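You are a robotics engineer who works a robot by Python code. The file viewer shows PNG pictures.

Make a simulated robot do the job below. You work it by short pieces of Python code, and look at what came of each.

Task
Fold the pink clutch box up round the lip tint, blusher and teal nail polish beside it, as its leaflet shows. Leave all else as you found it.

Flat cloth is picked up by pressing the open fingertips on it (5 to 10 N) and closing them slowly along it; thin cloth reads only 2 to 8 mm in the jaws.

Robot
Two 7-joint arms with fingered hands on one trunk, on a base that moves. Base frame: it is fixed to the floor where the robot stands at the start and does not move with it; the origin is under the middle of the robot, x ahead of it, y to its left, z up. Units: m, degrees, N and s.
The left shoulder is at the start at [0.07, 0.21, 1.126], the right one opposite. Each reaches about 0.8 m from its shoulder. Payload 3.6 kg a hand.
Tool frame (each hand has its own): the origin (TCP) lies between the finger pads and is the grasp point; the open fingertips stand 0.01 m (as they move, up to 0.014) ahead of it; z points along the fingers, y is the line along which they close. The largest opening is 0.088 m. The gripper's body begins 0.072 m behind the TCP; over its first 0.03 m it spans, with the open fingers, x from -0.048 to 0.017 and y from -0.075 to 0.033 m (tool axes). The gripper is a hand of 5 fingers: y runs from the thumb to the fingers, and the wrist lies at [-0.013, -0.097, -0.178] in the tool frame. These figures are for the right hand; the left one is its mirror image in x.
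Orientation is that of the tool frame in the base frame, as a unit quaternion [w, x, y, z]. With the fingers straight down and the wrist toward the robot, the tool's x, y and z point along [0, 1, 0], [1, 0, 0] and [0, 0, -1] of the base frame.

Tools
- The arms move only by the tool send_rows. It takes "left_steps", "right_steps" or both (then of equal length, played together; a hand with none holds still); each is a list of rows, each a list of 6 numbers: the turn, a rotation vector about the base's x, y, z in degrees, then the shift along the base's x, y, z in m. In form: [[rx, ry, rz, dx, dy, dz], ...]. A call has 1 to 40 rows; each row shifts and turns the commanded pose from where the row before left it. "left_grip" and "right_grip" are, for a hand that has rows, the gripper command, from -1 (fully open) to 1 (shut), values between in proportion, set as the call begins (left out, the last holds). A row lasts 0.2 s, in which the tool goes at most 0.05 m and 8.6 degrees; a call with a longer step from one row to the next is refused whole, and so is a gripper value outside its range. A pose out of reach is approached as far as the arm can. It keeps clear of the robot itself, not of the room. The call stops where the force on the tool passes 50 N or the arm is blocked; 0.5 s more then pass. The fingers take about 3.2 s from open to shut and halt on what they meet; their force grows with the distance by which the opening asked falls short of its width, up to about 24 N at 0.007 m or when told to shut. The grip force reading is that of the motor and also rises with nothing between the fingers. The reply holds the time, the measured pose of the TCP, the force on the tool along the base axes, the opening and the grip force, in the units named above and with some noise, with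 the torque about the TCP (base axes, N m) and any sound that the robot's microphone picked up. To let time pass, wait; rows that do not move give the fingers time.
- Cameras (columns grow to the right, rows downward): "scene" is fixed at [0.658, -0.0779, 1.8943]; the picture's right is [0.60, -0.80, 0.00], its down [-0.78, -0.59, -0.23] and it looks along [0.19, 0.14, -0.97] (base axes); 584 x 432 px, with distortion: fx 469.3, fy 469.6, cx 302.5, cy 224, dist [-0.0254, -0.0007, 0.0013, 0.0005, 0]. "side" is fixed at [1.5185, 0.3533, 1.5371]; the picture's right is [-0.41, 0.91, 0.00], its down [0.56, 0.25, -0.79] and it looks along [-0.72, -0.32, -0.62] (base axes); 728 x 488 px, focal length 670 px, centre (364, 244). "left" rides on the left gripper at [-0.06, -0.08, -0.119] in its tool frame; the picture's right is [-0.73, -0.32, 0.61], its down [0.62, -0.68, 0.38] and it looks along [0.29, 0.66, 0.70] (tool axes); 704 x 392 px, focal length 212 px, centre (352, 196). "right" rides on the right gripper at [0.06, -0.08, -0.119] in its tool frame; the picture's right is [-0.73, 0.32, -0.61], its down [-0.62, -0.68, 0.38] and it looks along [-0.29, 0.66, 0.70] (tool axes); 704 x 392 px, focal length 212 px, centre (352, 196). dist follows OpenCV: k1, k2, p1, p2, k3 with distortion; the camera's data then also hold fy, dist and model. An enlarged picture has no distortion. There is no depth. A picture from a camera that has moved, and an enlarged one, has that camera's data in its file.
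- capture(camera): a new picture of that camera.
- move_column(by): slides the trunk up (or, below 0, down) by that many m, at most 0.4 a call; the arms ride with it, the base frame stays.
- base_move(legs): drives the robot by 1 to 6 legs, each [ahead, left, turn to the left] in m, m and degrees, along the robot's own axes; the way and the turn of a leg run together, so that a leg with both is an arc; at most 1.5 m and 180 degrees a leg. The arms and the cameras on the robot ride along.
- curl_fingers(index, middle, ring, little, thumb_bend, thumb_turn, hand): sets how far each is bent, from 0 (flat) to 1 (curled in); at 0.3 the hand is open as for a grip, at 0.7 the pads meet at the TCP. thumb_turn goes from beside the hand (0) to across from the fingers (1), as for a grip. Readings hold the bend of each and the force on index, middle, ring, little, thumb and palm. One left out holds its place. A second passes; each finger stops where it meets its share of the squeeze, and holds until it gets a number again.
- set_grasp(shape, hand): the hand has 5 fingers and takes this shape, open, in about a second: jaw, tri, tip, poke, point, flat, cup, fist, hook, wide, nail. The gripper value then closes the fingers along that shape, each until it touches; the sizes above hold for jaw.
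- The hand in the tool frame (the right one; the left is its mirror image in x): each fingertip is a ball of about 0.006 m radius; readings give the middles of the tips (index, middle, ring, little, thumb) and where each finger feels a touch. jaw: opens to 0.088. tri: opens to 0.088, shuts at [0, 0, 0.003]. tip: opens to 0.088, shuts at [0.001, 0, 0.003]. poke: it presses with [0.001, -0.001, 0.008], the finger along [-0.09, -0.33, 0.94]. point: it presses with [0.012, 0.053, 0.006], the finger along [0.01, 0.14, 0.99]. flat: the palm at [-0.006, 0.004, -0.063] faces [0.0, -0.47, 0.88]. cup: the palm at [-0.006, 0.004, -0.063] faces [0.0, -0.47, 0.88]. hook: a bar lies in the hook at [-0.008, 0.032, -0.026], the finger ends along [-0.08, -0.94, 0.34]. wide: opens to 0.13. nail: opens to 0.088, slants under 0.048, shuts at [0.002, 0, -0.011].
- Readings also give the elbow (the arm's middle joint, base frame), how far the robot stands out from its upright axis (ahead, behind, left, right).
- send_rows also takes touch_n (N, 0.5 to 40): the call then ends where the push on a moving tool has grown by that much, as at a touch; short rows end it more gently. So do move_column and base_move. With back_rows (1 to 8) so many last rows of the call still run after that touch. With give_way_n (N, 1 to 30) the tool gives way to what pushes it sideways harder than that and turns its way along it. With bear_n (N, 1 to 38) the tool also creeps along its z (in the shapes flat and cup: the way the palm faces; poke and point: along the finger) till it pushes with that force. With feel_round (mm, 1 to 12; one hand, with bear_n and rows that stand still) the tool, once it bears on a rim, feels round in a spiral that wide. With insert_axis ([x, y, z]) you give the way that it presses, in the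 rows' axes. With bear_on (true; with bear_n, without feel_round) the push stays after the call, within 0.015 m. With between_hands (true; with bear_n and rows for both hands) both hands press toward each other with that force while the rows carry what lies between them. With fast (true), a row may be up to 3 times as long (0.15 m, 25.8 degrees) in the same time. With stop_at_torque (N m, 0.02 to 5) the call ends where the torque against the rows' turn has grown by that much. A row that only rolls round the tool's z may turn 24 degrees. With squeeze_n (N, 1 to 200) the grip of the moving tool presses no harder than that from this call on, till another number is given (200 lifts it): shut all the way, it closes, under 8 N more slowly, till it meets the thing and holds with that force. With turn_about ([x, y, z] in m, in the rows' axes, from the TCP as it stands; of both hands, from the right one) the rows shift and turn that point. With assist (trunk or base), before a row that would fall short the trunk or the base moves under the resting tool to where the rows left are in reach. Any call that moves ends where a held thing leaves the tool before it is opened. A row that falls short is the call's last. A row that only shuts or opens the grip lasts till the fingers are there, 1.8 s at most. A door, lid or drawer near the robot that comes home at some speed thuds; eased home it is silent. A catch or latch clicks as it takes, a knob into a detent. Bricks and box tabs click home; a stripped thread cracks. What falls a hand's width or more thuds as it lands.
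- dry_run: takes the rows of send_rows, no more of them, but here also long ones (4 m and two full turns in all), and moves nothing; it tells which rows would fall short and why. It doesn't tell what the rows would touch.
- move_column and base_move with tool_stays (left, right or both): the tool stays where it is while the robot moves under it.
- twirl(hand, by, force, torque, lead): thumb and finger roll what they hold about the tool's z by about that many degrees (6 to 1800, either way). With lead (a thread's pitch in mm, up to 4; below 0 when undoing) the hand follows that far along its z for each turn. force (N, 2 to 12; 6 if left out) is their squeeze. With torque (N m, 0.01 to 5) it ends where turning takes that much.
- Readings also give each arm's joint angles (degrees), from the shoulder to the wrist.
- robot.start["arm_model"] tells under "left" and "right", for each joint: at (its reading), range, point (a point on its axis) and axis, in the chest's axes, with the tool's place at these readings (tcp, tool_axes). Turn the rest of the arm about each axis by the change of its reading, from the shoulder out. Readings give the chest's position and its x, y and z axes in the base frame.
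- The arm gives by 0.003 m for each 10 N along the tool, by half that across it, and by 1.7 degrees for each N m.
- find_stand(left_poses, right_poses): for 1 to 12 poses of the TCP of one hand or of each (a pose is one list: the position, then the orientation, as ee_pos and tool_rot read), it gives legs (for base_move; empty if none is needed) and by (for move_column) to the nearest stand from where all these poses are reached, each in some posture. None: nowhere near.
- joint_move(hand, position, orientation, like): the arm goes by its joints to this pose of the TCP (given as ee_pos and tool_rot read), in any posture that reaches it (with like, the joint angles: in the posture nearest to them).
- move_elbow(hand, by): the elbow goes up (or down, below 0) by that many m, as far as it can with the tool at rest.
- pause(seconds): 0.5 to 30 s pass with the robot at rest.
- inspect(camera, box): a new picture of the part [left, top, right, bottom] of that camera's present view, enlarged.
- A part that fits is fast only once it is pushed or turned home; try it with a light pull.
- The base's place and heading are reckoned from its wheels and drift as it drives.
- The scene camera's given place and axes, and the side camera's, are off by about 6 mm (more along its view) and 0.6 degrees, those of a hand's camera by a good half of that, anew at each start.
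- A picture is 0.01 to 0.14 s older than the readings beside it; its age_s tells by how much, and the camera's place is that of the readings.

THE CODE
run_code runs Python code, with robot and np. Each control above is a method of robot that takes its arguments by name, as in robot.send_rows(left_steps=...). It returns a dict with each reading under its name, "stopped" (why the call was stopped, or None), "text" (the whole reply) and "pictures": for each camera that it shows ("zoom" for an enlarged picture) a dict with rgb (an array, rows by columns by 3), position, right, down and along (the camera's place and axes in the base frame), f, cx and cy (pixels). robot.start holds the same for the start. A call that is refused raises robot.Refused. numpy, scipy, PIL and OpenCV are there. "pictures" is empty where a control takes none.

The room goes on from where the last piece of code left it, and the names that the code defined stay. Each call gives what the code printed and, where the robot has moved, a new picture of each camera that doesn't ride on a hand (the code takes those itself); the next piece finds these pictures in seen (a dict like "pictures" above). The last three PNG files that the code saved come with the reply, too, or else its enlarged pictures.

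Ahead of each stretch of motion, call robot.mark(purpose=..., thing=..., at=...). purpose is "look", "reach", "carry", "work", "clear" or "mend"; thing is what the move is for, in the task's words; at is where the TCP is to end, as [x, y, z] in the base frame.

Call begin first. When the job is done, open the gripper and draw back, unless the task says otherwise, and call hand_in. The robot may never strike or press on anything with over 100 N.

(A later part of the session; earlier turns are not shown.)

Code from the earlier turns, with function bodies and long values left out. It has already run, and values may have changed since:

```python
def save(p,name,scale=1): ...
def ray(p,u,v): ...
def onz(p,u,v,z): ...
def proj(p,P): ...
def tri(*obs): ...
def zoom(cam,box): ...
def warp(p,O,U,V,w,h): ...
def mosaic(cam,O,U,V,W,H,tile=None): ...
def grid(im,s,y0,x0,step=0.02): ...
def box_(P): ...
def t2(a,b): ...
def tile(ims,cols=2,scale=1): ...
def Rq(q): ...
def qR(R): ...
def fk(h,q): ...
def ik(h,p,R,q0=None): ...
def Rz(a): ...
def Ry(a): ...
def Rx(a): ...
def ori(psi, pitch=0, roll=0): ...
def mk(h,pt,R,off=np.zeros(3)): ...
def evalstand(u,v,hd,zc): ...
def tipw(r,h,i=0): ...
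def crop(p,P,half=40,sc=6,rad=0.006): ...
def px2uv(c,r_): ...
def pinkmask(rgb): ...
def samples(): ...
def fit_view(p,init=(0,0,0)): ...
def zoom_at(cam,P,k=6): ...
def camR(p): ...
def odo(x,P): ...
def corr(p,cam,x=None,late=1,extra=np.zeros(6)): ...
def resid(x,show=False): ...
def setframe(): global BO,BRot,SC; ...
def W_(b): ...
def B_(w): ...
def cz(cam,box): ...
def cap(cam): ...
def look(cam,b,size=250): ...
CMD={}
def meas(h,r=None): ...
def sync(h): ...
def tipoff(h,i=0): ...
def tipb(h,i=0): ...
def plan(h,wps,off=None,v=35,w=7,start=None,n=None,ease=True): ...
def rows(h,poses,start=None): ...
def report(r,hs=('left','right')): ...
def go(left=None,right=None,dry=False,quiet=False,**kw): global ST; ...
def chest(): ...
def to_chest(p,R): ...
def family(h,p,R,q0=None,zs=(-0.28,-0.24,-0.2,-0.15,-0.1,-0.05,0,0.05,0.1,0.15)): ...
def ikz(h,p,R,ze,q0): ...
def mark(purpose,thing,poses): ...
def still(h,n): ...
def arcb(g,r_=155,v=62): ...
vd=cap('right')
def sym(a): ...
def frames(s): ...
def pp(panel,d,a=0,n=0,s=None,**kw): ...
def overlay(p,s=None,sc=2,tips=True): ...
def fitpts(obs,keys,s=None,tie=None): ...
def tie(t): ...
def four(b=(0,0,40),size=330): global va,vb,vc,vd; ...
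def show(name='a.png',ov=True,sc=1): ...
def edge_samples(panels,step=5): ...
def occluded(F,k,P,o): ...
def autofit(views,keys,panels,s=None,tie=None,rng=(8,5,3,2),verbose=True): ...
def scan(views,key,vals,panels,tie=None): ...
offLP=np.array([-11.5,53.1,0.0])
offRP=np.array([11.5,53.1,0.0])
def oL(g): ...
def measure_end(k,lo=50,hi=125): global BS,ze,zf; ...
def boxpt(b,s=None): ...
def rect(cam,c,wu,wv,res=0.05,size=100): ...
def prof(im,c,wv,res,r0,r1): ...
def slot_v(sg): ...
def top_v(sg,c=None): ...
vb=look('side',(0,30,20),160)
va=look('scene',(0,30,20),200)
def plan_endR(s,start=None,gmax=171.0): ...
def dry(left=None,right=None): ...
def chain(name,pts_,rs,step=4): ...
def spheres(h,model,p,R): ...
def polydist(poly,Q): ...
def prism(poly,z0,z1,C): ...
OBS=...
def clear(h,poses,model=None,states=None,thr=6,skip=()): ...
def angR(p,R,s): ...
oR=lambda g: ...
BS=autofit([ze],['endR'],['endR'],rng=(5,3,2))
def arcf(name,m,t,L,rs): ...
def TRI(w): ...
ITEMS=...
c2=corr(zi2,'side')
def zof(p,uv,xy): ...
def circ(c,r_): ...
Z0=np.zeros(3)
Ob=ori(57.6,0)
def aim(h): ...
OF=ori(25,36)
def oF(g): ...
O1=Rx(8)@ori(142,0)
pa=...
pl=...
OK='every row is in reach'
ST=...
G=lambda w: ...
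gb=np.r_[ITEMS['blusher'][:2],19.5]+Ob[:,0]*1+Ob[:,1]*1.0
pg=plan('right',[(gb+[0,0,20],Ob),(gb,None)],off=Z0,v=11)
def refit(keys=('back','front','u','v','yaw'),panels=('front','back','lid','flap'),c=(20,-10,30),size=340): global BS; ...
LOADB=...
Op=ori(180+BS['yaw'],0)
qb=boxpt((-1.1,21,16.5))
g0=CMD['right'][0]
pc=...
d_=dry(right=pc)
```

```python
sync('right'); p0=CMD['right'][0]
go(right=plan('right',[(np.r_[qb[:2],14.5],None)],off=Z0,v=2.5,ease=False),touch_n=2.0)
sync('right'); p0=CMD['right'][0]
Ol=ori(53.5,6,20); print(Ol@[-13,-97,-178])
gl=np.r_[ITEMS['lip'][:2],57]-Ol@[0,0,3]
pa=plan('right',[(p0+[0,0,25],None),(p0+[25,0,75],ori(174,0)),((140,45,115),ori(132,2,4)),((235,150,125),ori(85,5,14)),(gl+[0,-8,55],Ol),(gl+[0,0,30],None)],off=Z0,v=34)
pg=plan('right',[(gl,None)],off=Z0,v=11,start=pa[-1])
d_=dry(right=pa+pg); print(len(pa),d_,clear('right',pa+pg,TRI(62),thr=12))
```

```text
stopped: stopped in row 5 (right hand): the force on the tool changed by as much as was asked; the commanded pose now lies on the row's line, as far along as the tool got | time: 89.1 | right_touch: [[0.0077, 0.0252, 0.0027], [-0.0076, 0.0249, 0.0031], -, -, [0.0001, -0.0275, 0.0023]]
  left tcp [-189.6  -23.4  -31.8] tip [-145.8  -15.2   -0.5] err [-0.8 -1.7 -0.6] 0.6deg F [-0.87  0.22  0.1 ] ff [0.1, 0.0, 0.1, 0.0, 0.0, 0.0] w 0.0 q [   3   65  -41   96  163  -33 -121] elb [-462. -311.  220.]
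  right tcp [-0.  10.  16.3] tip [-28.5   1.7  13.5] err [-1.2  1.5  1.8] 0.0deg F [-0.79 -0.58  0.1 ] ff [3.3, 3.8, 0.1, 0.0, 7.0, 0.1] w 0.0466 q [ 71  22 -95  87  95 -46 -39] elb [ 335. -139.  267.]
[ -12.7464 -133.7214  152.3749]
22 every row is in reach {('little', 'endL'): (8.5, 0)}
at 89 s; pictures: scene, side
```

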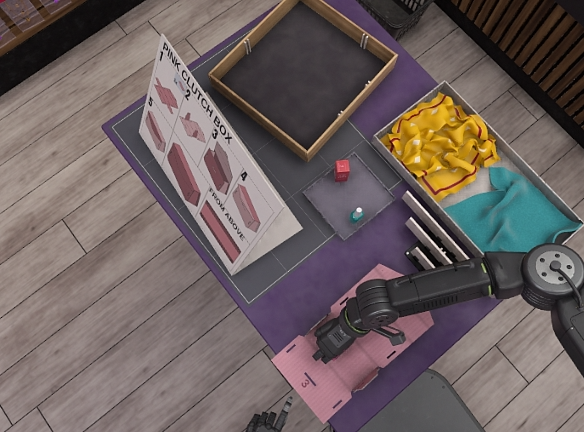

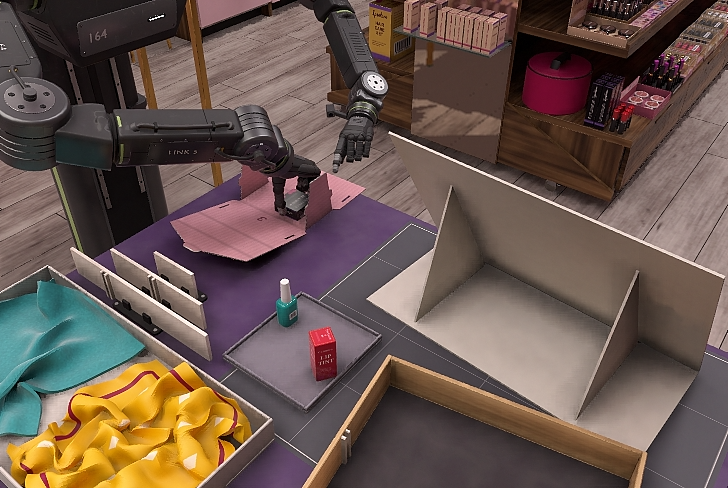

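```python
mark('clear','blusher',pa[:4]); go(right=still('right',1),right_grip=G(63))
if ST['right_width']>0.058:
    mark('reach','lip tint',pg); go(right=pa)
    refit(); vb0=va
    four((267,282,70),170); tile([overlay(vb0,sc=1),overlay(vb,sc=1),overlay(va,sc=1),vd]).save('a.png'); print(ST['right_fingertips'])
```

```text
stopped: None | time: 90.7
  left tcp [-189.7  -23.5  -31.8] tip [-145.8  -15.3   -0.5] err [-0.9 -1.8 -0.6] 0.7deg F [-0.12  0.13  0.09] ff [0.1, 0.1, 0.0, 0.1, 0.0, 0.1] w 0.0 q [   3   65  -41   96  163  -33 -121] elb [-462. -311.  220.]
  right tcp [-0.1  9.2 15.9] tip [-38.4   2.1  11.7] err [-0.1 -0.8 -0.4] 0.0deg F [ 0.09 -0.09  0.26] ff [0.0, 0.0, 0.0, 0.0, 0.0, 0.1] w 0.065 q [ 71  22 -95  87  95 -46 -39] elb [ 333. -138.  268.]
stopped: None | time: 95.7
  left tcp [-189.5  -23.5  -31.8] tip [-145.6  -15.3   -0.6] err [-0.7 -1.7 -0.6] 0.8deg F [ 0.32 -0.54  0.3 ] ff [0.0, 0.1, 0.0, 0.1, 0.1, 0.0] w 0.0 q [   2   65  -41   96  163  -33 -121] elb [-461. -312.  224.]
  right tcp [270.5 281.3  89.6] tip [287.9 316.3  91.7] err [ 2.4  0.1 -0.2] 0.3deg F [-0.62  0.48 -0.5 ] ff [0.1, 0.0, 0.1, 0.0, 0.0, 0.0] w 0.065 q [ 74  22 -83  50  41 -49  83] elb [ 341. -131.  290.]
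n {(0, 'front'): 70, (0, 'back'): 36, (0, 'lid'): 18, (0, 'flap'): 26, (1, 'front'): 69, (1, 'back'): 20, (1, 'lid'): 9, (1, 'flap'): 30} med res 0.01
{'u': 2.3, 'v': -12.5, 'yaw': -0.1, 'tb': 0, 'tf': 0, 'endL': 88.8, 'endR': 91.1, 'front': 0.4, 'back': 13.5, 'lid': 0.3, 'flap': 0, 'tab': 0}
[[0.0071, 0.0383, 0.0042], [-0.0073, 0.0375, 0.0042], [-0.0213, -0.0057, -0.046], [-0.0315, -0.0069, -0.0521], [-0.0003, -0.0391, 0.0031]]
at 96 s; pictures: scene, side, a.png
```

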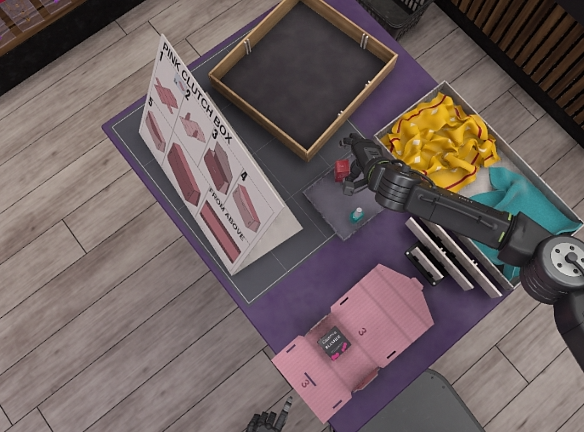

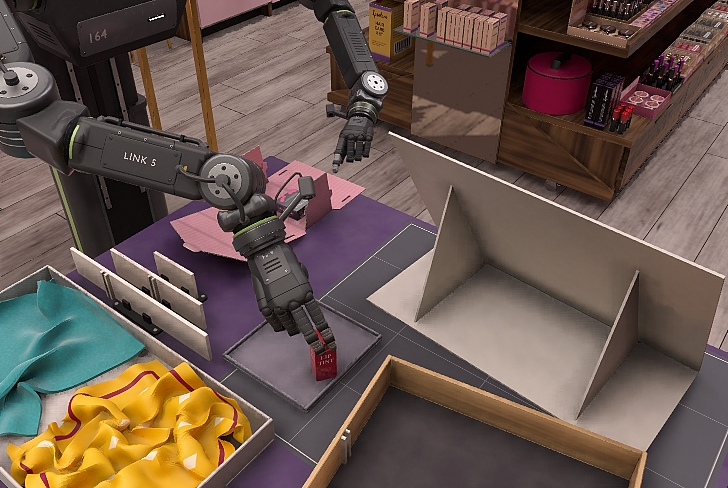

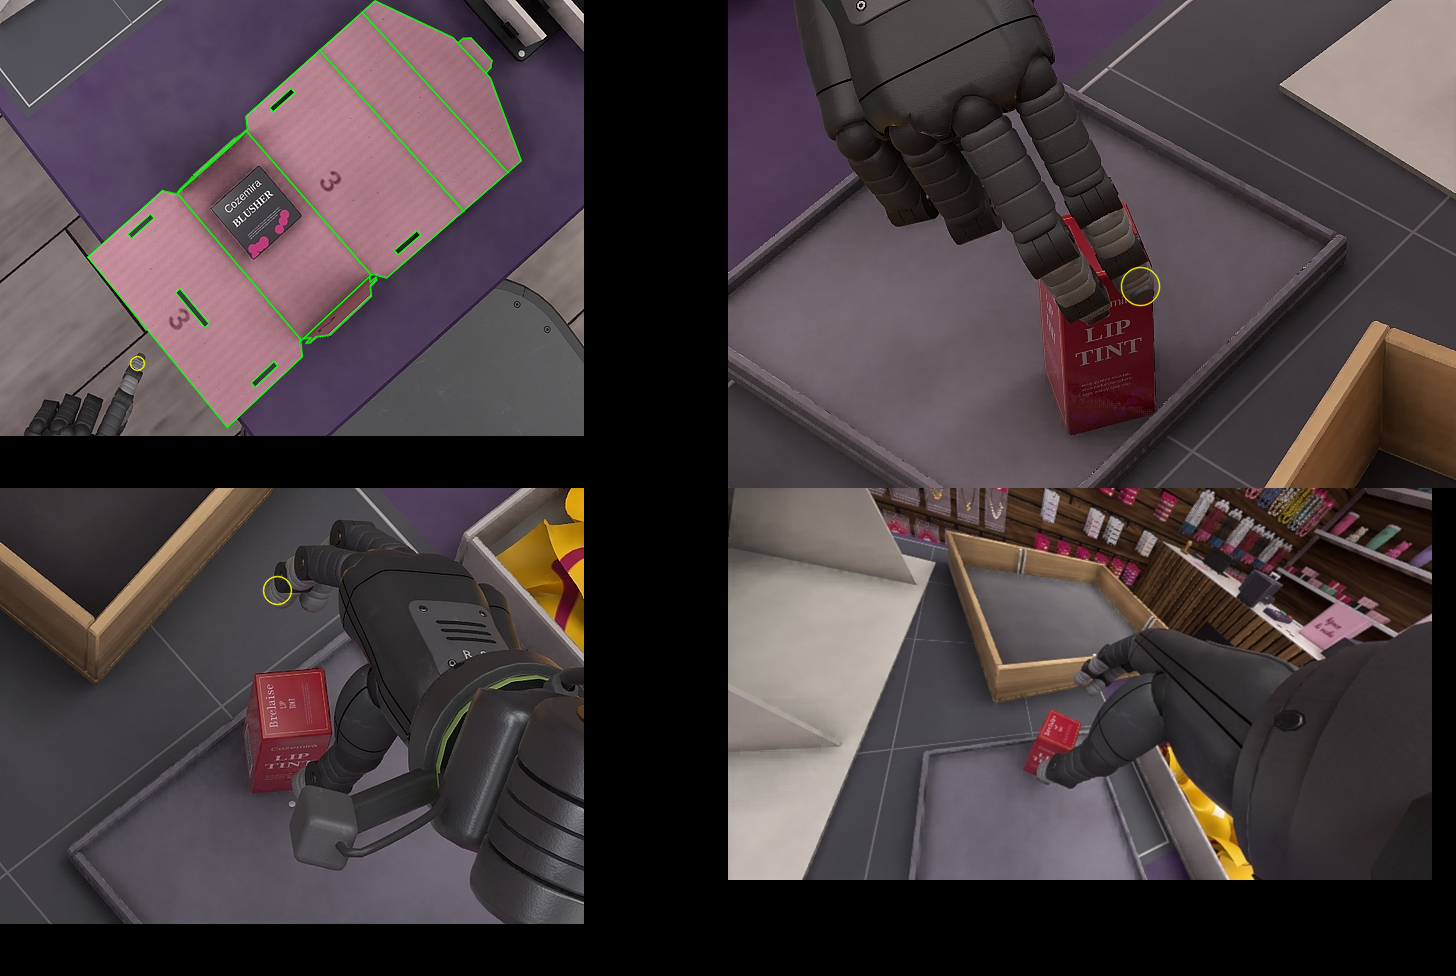

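```python
sync('right'); gl=np.r_[ITEMS['lip'][:2],57]-Ol@[0,-0.7,3.5]
pg=plan('right',[(gl,Ol)],off=Z0,v=9); go(right=pg,right_grip=G(38))
go(right=still('right',3),right_grip=1.0,squeeze_n=8); print(ST['right_fingertips'],ST['right_grasp_force'])
four((267,282,55),130); zb=rect('scene',(0,0,20.5),90,170,res=0.2,size=220); tile([zb,vb,va,vd]).save('a.png')
```

```text
stopped: None | time: 97.3
  left tcp [-189.6  -23.5  -31.8] tip [-145.7  -15.3   -0.5] err [-0.8 -1.8 -0.6] 0.7deg F [0.2  0.96 0.  ] ff [0.1, 0.0, 0.1, 0.0, 0.1, 0.0] w 0.0 q [   2   65  -41   96  163  -33 -121] elb [-461. -312.  222.]
  right tcp [267.3 280.8  61.3] tip [276.4 305.2  62.6] err [-1.3 -0.8  0.9] 0.5deg F [ 0.89 -0.32 -0.4 ] ff [0.1, 0.0, 0.0, 0.0, 0.0, 0.0] w 0.0384 q [ 72  20 -83  47  38 -46  85] elb [ 330. -130.  277.]
stopped: None | time: 99.7 | right_touch: [[0.0069, 0.0135, 0.0032], [-0.0067, 0.0132, 0.0031], -, -, [0.0001, -0.015, 0.0025]]
  left tcp [-189.5  -23.5  -31.8] tip [-145.6  -15.3   -0.5] err [-0.7 -1.7 -0.6] 0.7deg F [-0.03 -0.12  0.  ] ff [0.0, 0.0, 0.1, 0.0, 0.0, 0.1] w 0.0 q [   2   65  -41   96  163  -33 -121] elb [-461. -312.  222.]
  right tcp [267.1 280.7  61.5] tip [271.1 297.5  63.4] err [-1.6 -0.9  1.1] 0.3deg F [-0.12  0.05  0.01] ff [4.4, 3.5, 0.1, 0.0, 8.0, 0.1] w 0.0219 q [ 72  20 -83  47  38 -46  85] elb [ 330. -130.  277.]
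[[0.007, 0.0157, 0.0022], [-0.007, 0.0168, 0.0034], [-0.0209, -0.0056, -0.0543], [-0.0313, -0.005, -0.0593], [-0.0005, -0.0192, 0.0032]] 7.7
at 100 s; pictures: scene, side, a.png
```

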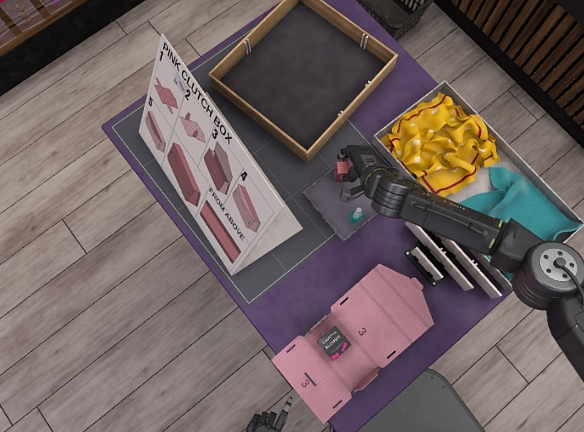

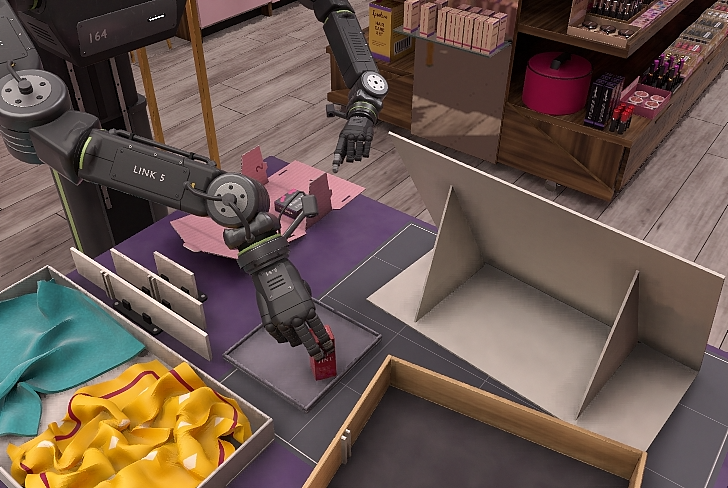

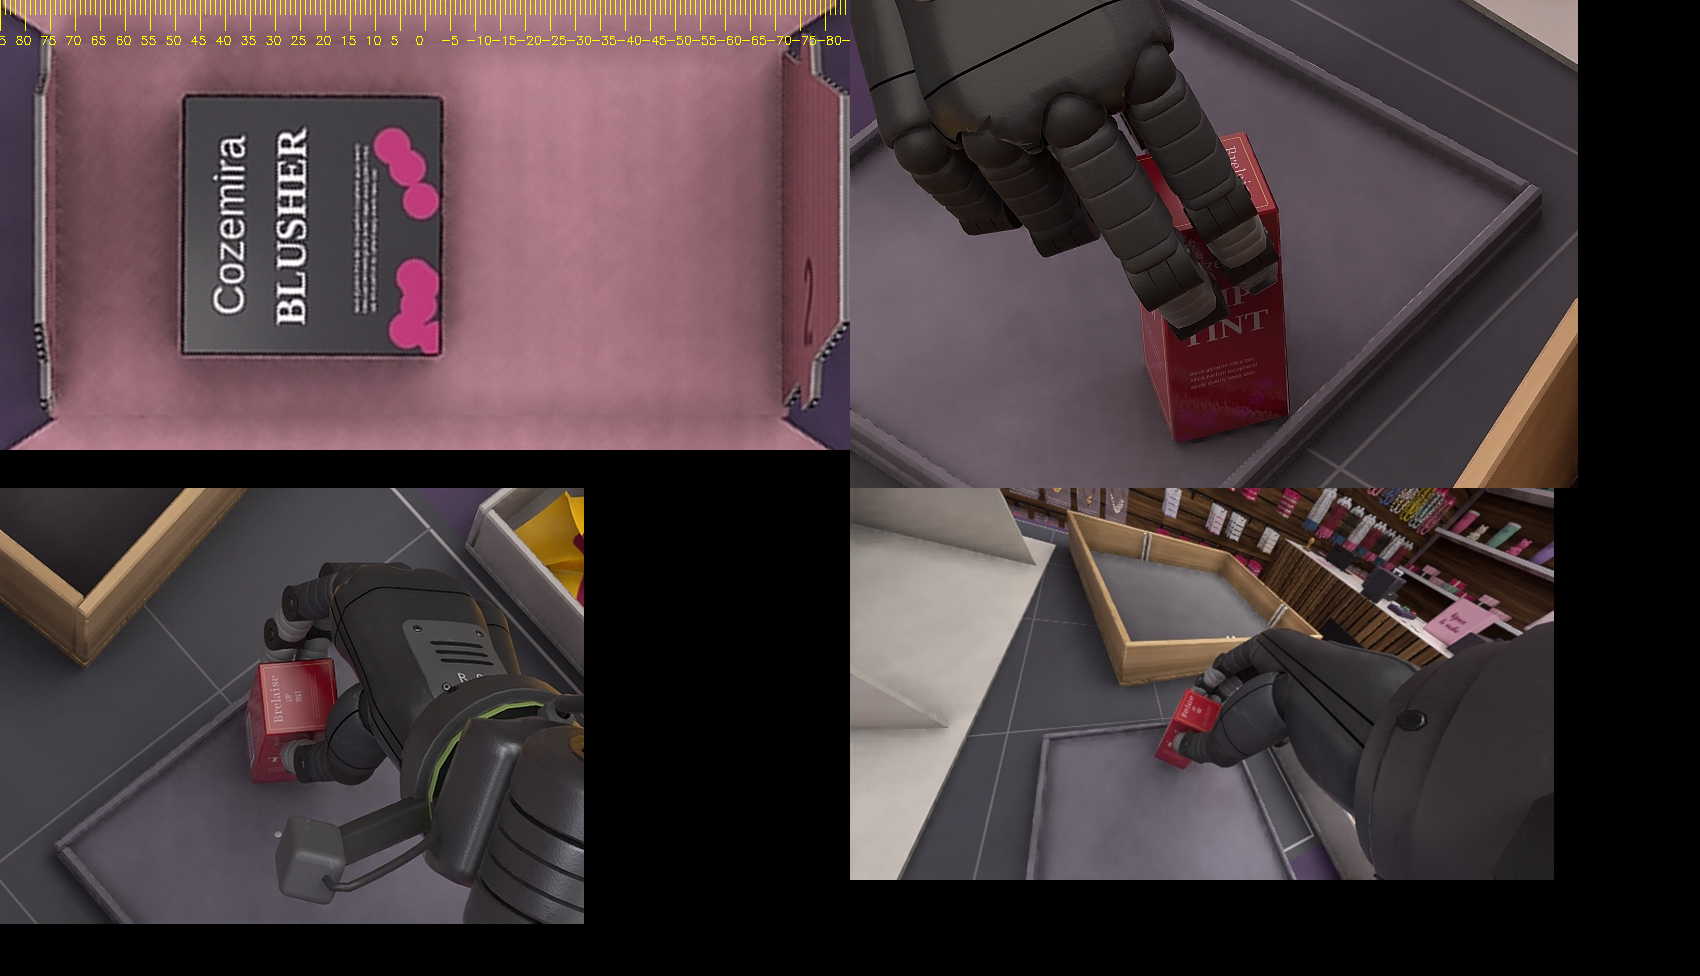

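```python
OBS.pop('lip'); OBS['blu']=([boxpt(q+(0,))[:2] for q in [(-26,-3.6),(26,-3.6),(26,48.4),(-26,48.4)]],0,20.5)
sync('right'); g0,Rg=CMD['right']
LOADL=[('load',Rg.T@(np.r_[ITEMS['lip'][:2],0]+Rz(53.5)@[x,y,z]-g0),3.) for x in(-11,0,11) for y in(-11,0,11) for z in np.linspace(9.1,68,9)]
offb=Rg.T@(np.r_[ITEMS['lip'][:2],6.1]-g0); rz=lambda a:Rz(a-53.5)@Rg
ql=boxpt((0,-23,1.9))
pc=plan('right',[(g0+Rg@offb+[0,0,30],None),((262,252,88),rz(60)),((215,150,102),rz(90)),((130,30,85),rz(135)),(ql+[45,2,48],rz(172)),(ql+[2,0,22],rz(180)),(ql+[0,0,7],None)],off=offb,v=32)
d_=dry(right=pc); cl=clear('right',pc,TRI(28)+LOADL,thr=12); print(len(pc),d_,cl)
if d_==OK and min(v[0] for v in cl.values())>3:
    mark('carry','lip tint',[(ql-rz(180)@offb,0)]); go(right=pc)
    four(ql+[0,0,40],180); show(ov=False); p,R=meas('right'); print(p+R@offb-ql)
```

```text
22 every row is in reach {('load', 'blu'): (5.4, 21), ('load', 'base'): (6.9, 21), ('load', 'table'): (8.9, 21)}
stopped: None | time: 104.7 | right_touch: [[0.0066, 0.0132, 0.0025], [-0.0068, 0.0132, 0.0027], -, -, [-0.001, -0.0156, 0.0031]]
  left tcp [-189.5  -23.7  -31.8] tip [-145.5  -15.5   -0.6] err [-0.7 -1.9 -0.6] 0.8deg F [-0.53  0.09  0.6 ] ff [0.0, 0.0, 0.0, 0.0, 0.0, 0.0] w 0.0 q [   2   65  -41   96  163  -33 -121] elb [-461. -312.  222.]
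  right tcp [  3.3 -36.   64.8] tip [-12.6 -42.7  66.7] err [-0.2 -1.   0.5] 0.3deg F [-0.02  0.1  -0.3 ] ff [4.4, 3.6, 0.1, 0.1, 7.9, 0.1] w 0.0218 q [ 67  24 -85  88 111 -59 -38] elb [ 348. -149.  252.]
[-0.5277 -1.0295  7.5081]
at 105 s; pictures: scene, side, a.png
```

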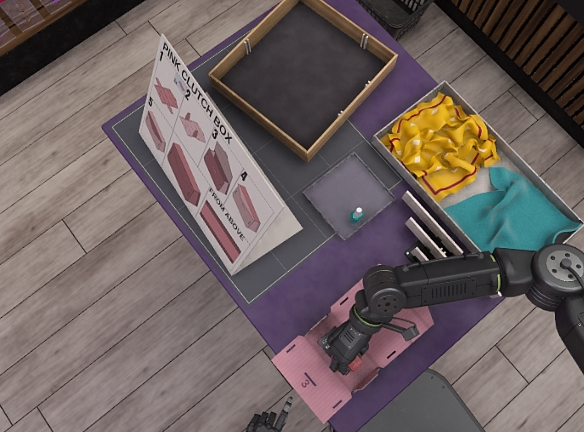

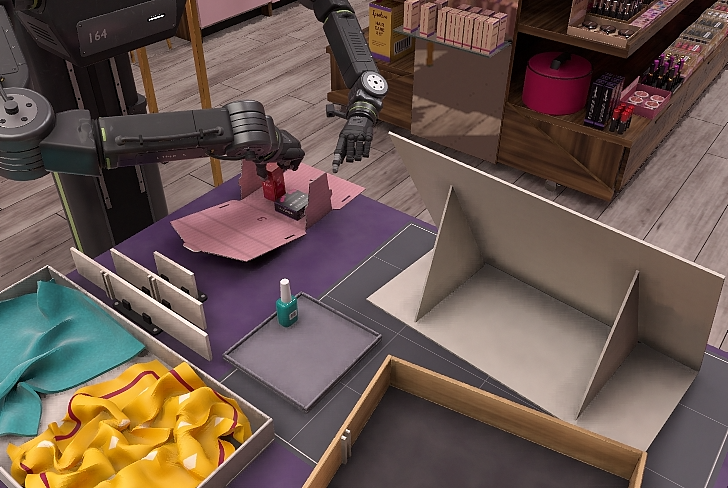

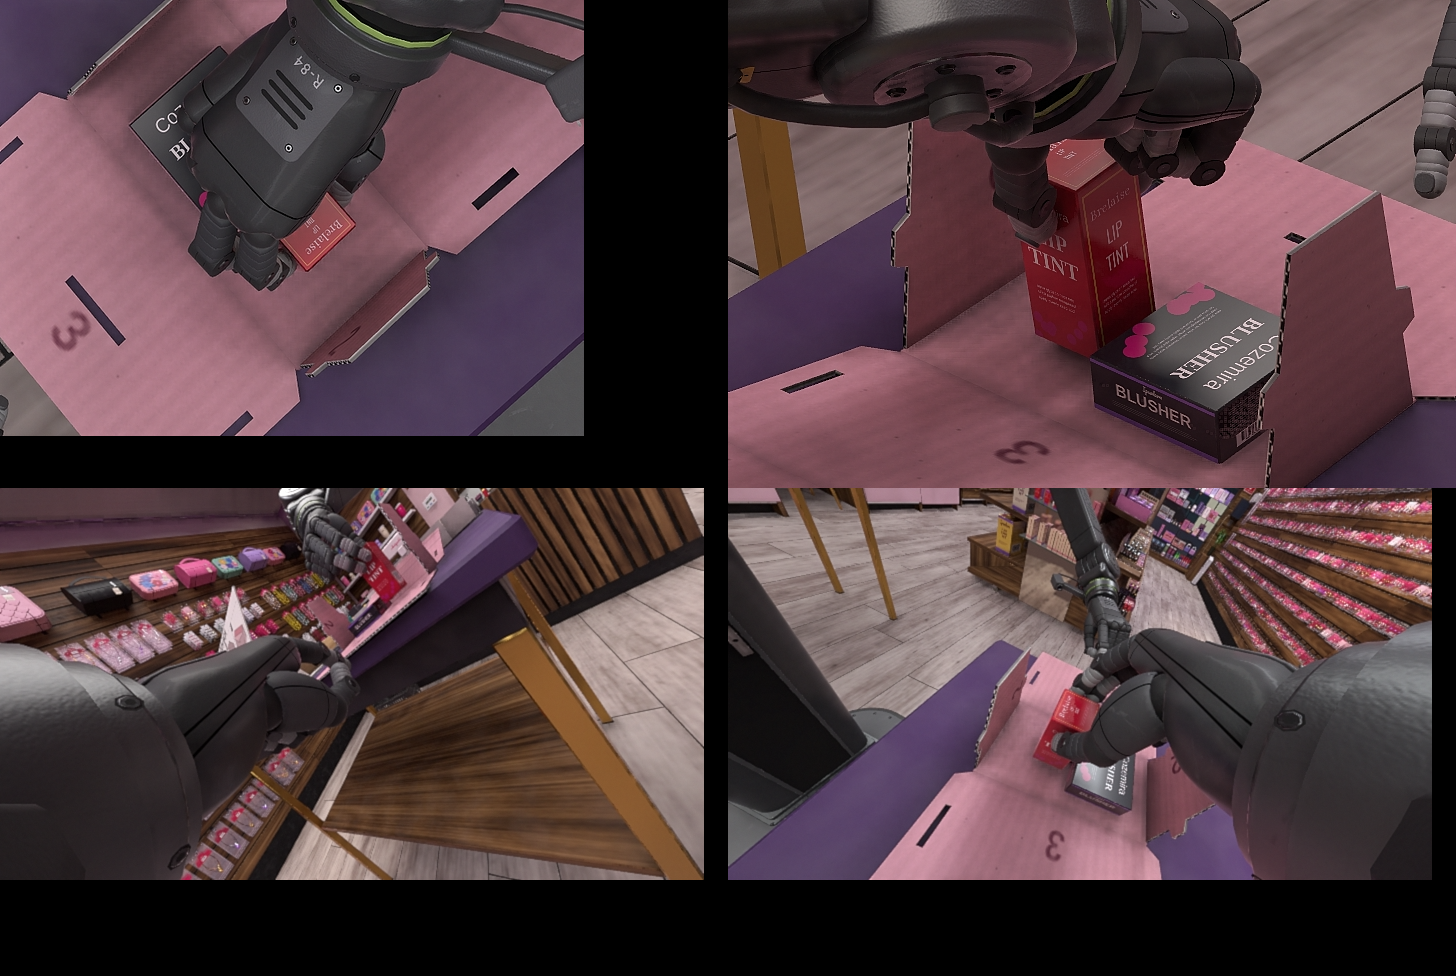

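```python
sync('right')
go(right=plan('right',[(ql+[0,1,4],None),(ql+[0,1,-2],None)],off=offb,v=2.3,ease=False),touch_n=2.0)
p,R=meas('right'); print(p+R@offb-ql)
cpl=Rz(-BS['yaw'])@(ITEMS['polish']-[BS['u'],BS['v'],0])
tile([rect('scene',(cpl[0],cpl[1],46),60,60,res=0.1),rect('scene',(cpl[0],cpl[1],80.4),60,60,res=0.1),look('side',ITEMS['polish']-[0,0,35],90)],3).save('a.png')
print('cap bottom',zof(c2,(622/2,226/2),ITEMS['polish']))
```

```text
stopped: stopped in row 5 (right hand): the force on the tool changed by as much as was asked; the commanded pose now lies on the row's line, as far along as the tool got | time: 106.3 | right_touch: [[0.0071, 0.013, 0.0024], [-0.0074, 0.0137, 0.0035], -, -, [0.0, -0.0147, 0.0033]]
  left tcp [-189.6  -23.4  -31.9] tip [-145.8  -15.2   -0.6] err [-0.8 -1.7 -0.7] 0.6deg F [-0.96 -0.31 -0.1 ] ff [0.1, 0.0, 0.1, 0.0, 0.0, 0.0] w 0.0 q [   3   65  -41   96  163  -33 -121] elb [-461. -312.  222.]
  right tcp [  3.2 -33.   57.5] tip [-12.7 -39.7  59.4] err [-0.7  1.   2.2] 0.2deg F [ 0.   0.  -0.2] ff [4.5, 4.0, 0.1, 0.0, 8.3, 0.0] w 0.0219 q [ 66  24 -85  86 111 -59 -39] elb [ 345. -148.  251.]
[-0.5203  2.0221  0.2036]
cap bottom 47.11608943160709
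at 106 s; pictures: scene, side
```

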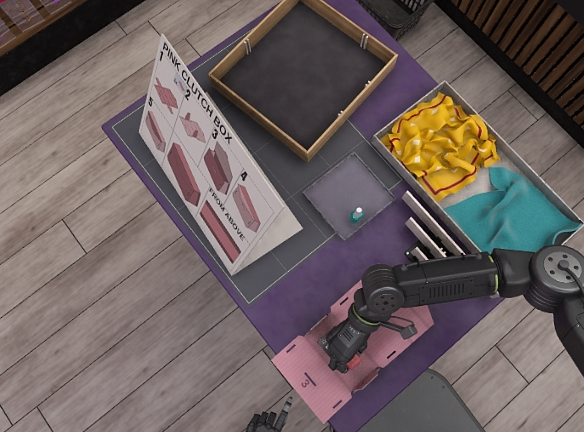

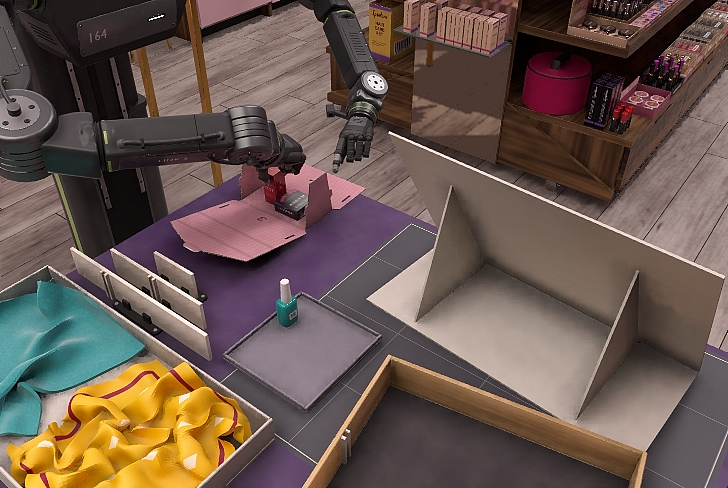

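```python
tile([rect('scene',(cpl[0],cpl[1],46),60,60,res=0.1),rect('scene',(cpl[0],cpl[1],80.4),60,60,res=0.1),look('side',ITEMS['polish']-[0,0,35],90)],2).save('b.png')
sync('right'); p0,R0_=CMD['right']
OBS['lip']=([(p0+R0_@offb+q)[:2] for q in [(-14,-14,0),(14,-14,0),(14,14,0),(-14,14,0)]],0,67)
for az in (140,150,158):
    On=ori(az,0,5); gn=np.r_[ITEMS['polish'][:2],66]-On@[0,0,3]
    pa=plan('right',[(p0+[0,2,28],None),(p0+[40,8,62],ori(176,4,15)),((150,100,128),ori(az+8,0,7)),(gn+[-6,-8,50],On),(gn+[0,0,30],None)],off=Z0,v=34)
    pg=plan('right',[(gn,None)],off=Z0,v=9,start=pa[-1])
    print(az,len(pa),dry(right=pa+pg),clear('right',pa+pg,TRI(40),thr=10))
```

```text
140 12 every row is in reach {('middle', 'lip'): (6.8, 0), ('thumb', 'lip'): (7.2, 0)}
150 12 every row is in reach {('middle', 'lip'): (6.8, 0), ('thumb', 'lip'): (7.2, 0)}
158 12 every row is in reach {('middle', 'lip'): (6.8, 0), ('thumb', 'lip'): (7.2, 0)}
at 106 s; pictures: scene, side, b.png
```

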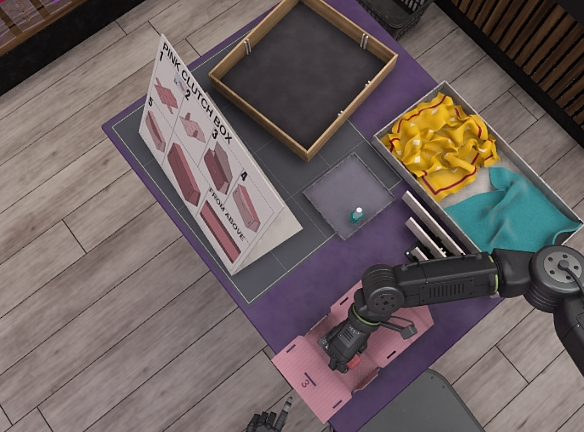

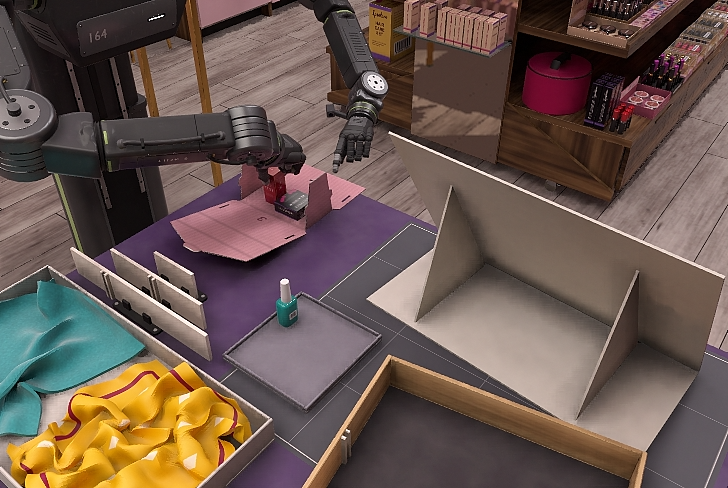

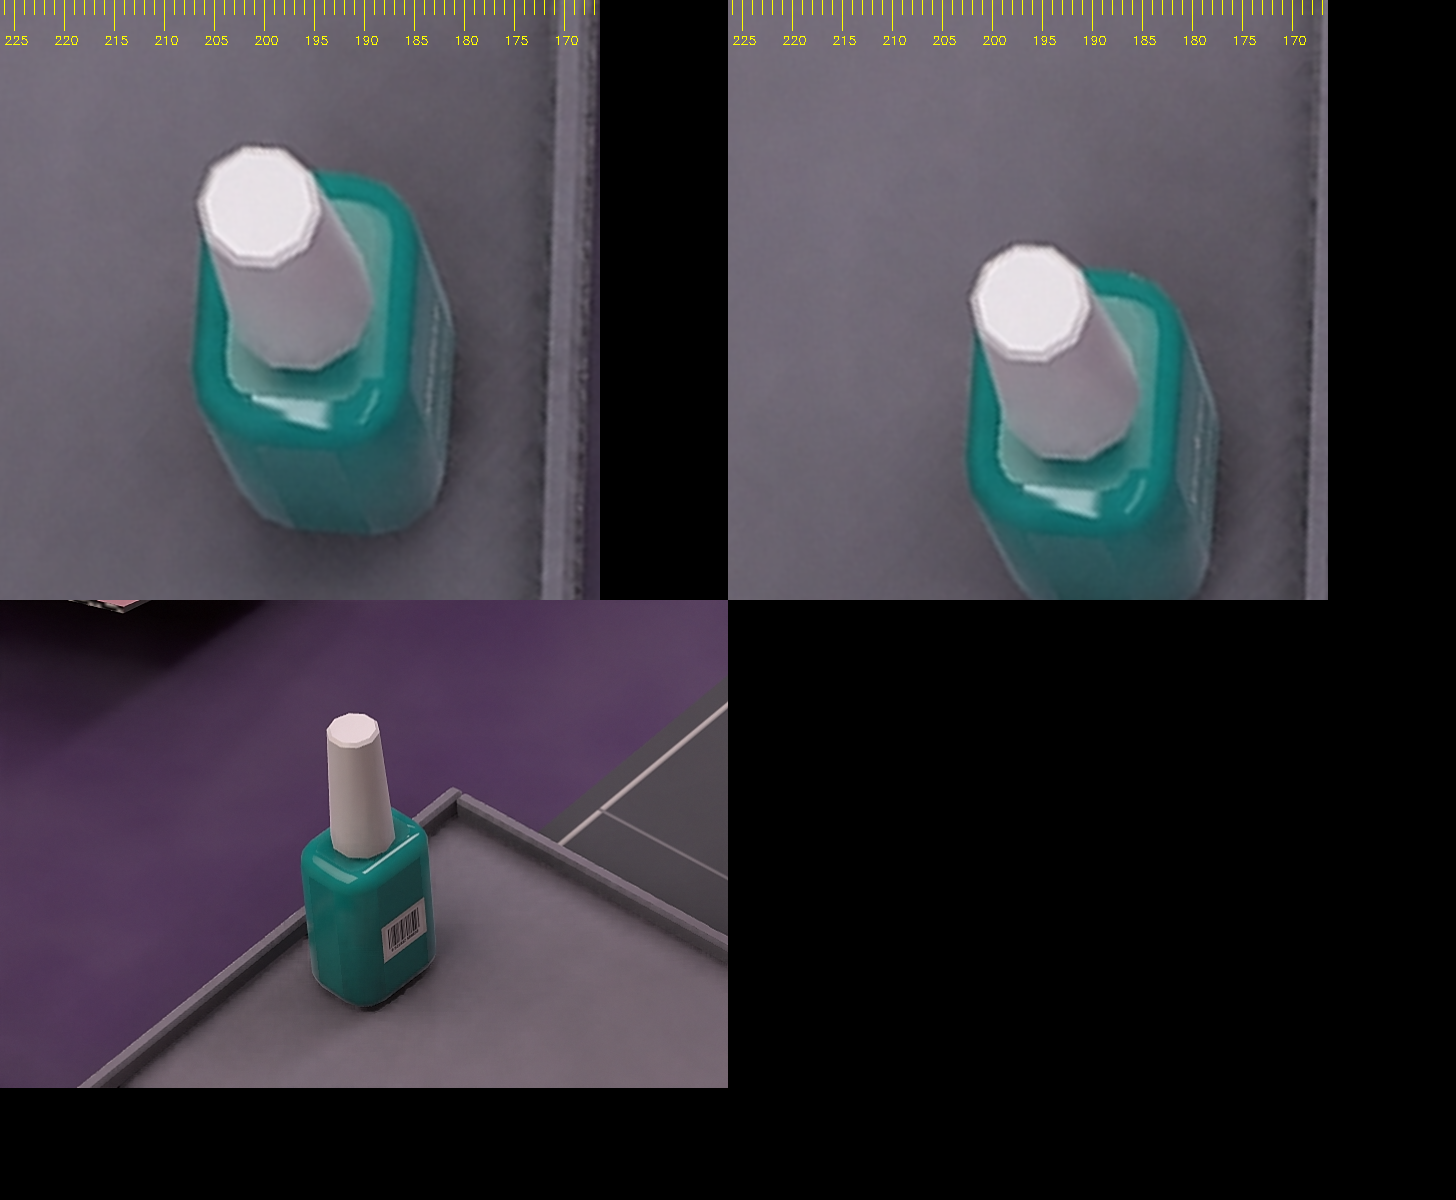

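```python
mark('clear','lip tint',pa[:3]); go(right=still('right',1),right_grip=G(42),quiet=True)
if ST['right_width']>0.036:
    mark('reach','teal nail polish',pg); go(right=pa)
    sync('right'); gn=np.r_[ITEMS['polish'][:2],67]-On@[0,0,3]
    pg=plan('right',[(gn,On)],off=Z0,v=9); go(right=pg,right_grip=G(22))
    e_=meas('right')[0]-gn; print(e_)
    if np.abs(e_[:2]).max()<2.2:
        go(right=still('right',3),right_grip=1.0,squeeze_n=6); print(ST['right_fingertips'],ST['right_grasp_force'])
    four((224,183,55),130); zb=rect('scene',(0,0,66.7),90,170,res=0.2,size=220); tile([zb,vb,va,look('right',(224,183,60),100)]).save('a.png')
```

```text
stopped: None | time: 111.3
  left tcp [-189.5  -23.7  -31.8] tip [-145.6  -15.5   -0.6] err [-0.7 -1.9 -0.6] 0.7deg F [-0.66 -0.25  0.3 ] ff [0.1, 0.0, 0.0, 0.1, 0.0, 0.0] w 0.0 q [   2   65  -41   96  163  -33 -121] elb [-461. -311.  224.]
  right tcp [227.1 183.2  98.1] tip [199.  186.2  95. ] err [ 3.  -0.5 -0.9] 0.2deg F [-0.78 -0.17 -0.2 ] ff [0.1, 0.0, 0.0, 0.0, 0.0, 0.1] w 0.0412 q [ 78  18 -76  29 112 -74 -69] elb [ 323. -119.  311.]
stopped: None | time: 113.3
  left tcp [-189.6  -23.5  -31.8] tip [-145.7  -15.3   -0.5] err [-0.8 -1.8 -0.6] 0.7deg F [ 0.09 -0.9  -0.3 ] ff [0.0, 0.1, 0.0, 0.0, 0.1, 0.0] w 0.0 q [   2   65  -41   96  163  -33 -121] elb [-461. -313.  222.]
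  right tcp [220.6 185.3  70.8] tip [201.6 184.9  68.1] err [-3.5  1.6  0.8] 0.2deg F [-0.12  0.08 -0.5 ] ff [0.0, 0.0, 0.0, 0.1, 0.0, 0.0] w 0.0214 q [ 76  14 -75  22 111 -73 -74] elb [ 302. -115.  303.]
[-3.4859  1.6403  0.7844]
at 113 s; pictures: scene, side, a.png
```

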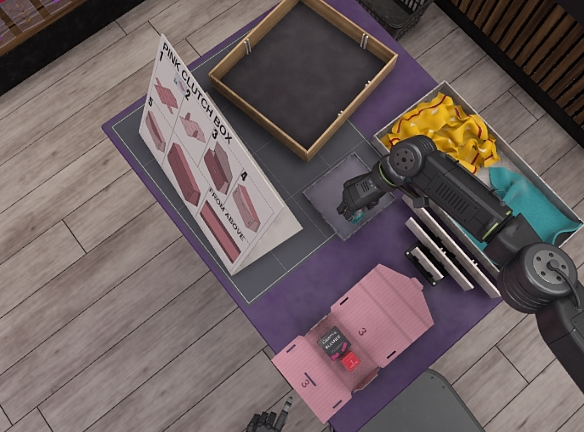

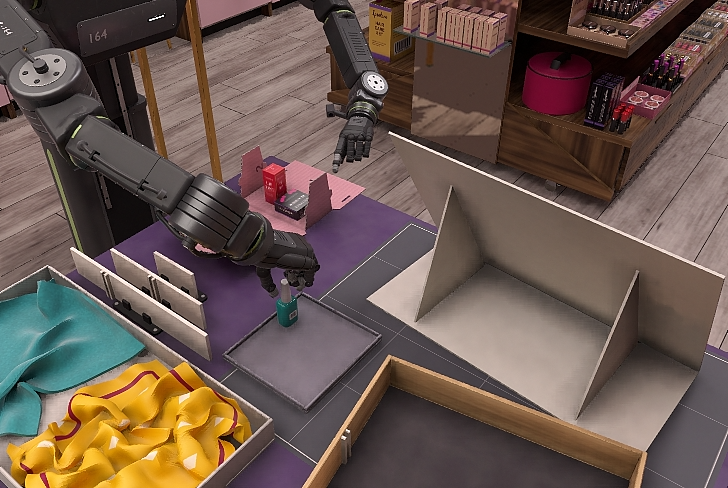

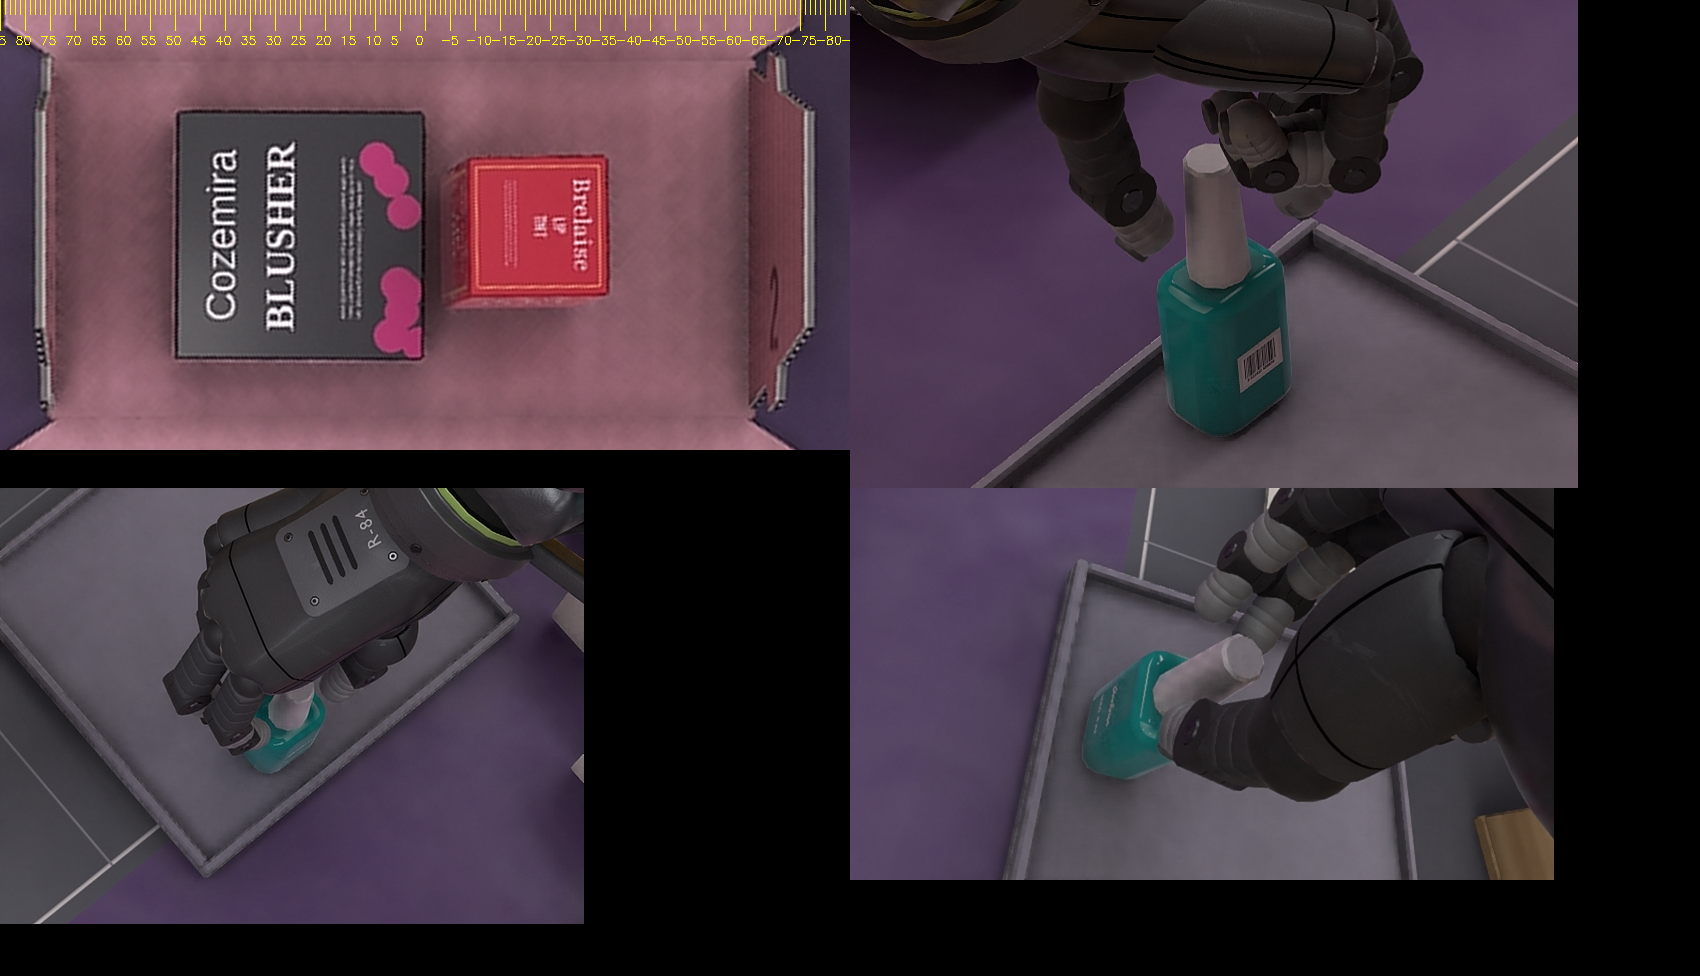

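```python
p0,R0_=CMD['right']; go(right=[(p0+[3.0,-1.4,0],R0_)]*3,right_grip=1.0,squeeze_n=6); print(ST['right_fingertips'],ST['right_grasp_force'])
four((224,183,55),130); tile([vb,va,look('right',(224,183,60),100)]).save('a.png')
```

```text
stopped: None | time: 114.5 | right_touch: [[0.0029, 0.0038, 0.003], [-0.0051, 0.0076, 0.0035], -, -, [-0.0004, -0.0046, 0.003]]
  left tcp [-189.4  -23.4  -31.8] tip [-145.5  -15.3   -0.5] err [-0.6 -1.7 -0.6] 0.7deg F [ 0.06  0.26 -0.09] ff [0.0, 0.1, 0.1, 0.0, 0.0, 0.0] w 0.0 q [   2   65  -41   96  163  -33 -121] elb [-461. -313.  222.]
  right tcp [222.5 183.   69.1] tip [213.4 178.8  66. ] err [-4.5  0.7 -0.9] 0.2deg F [-0.13 -0.16  0.23] ff [1.5, 3.1, 0.1, 0.1, 3.9, 0.0] w 0.0044 q [ 75  16 -75  25 111 -73 -72] elb [ 306. -118.  297.]
[[0.007, 0.0069, 0.0037], [-0.007, 0.0111, 0.004], [-0.0213, -0.0053, -0.0469], [-0.0313, -0.007, -0.0515], [-0.0002, -0.0096, 0.0033]] 3.7
at 115 s; pictures: scene, side, a.png
```

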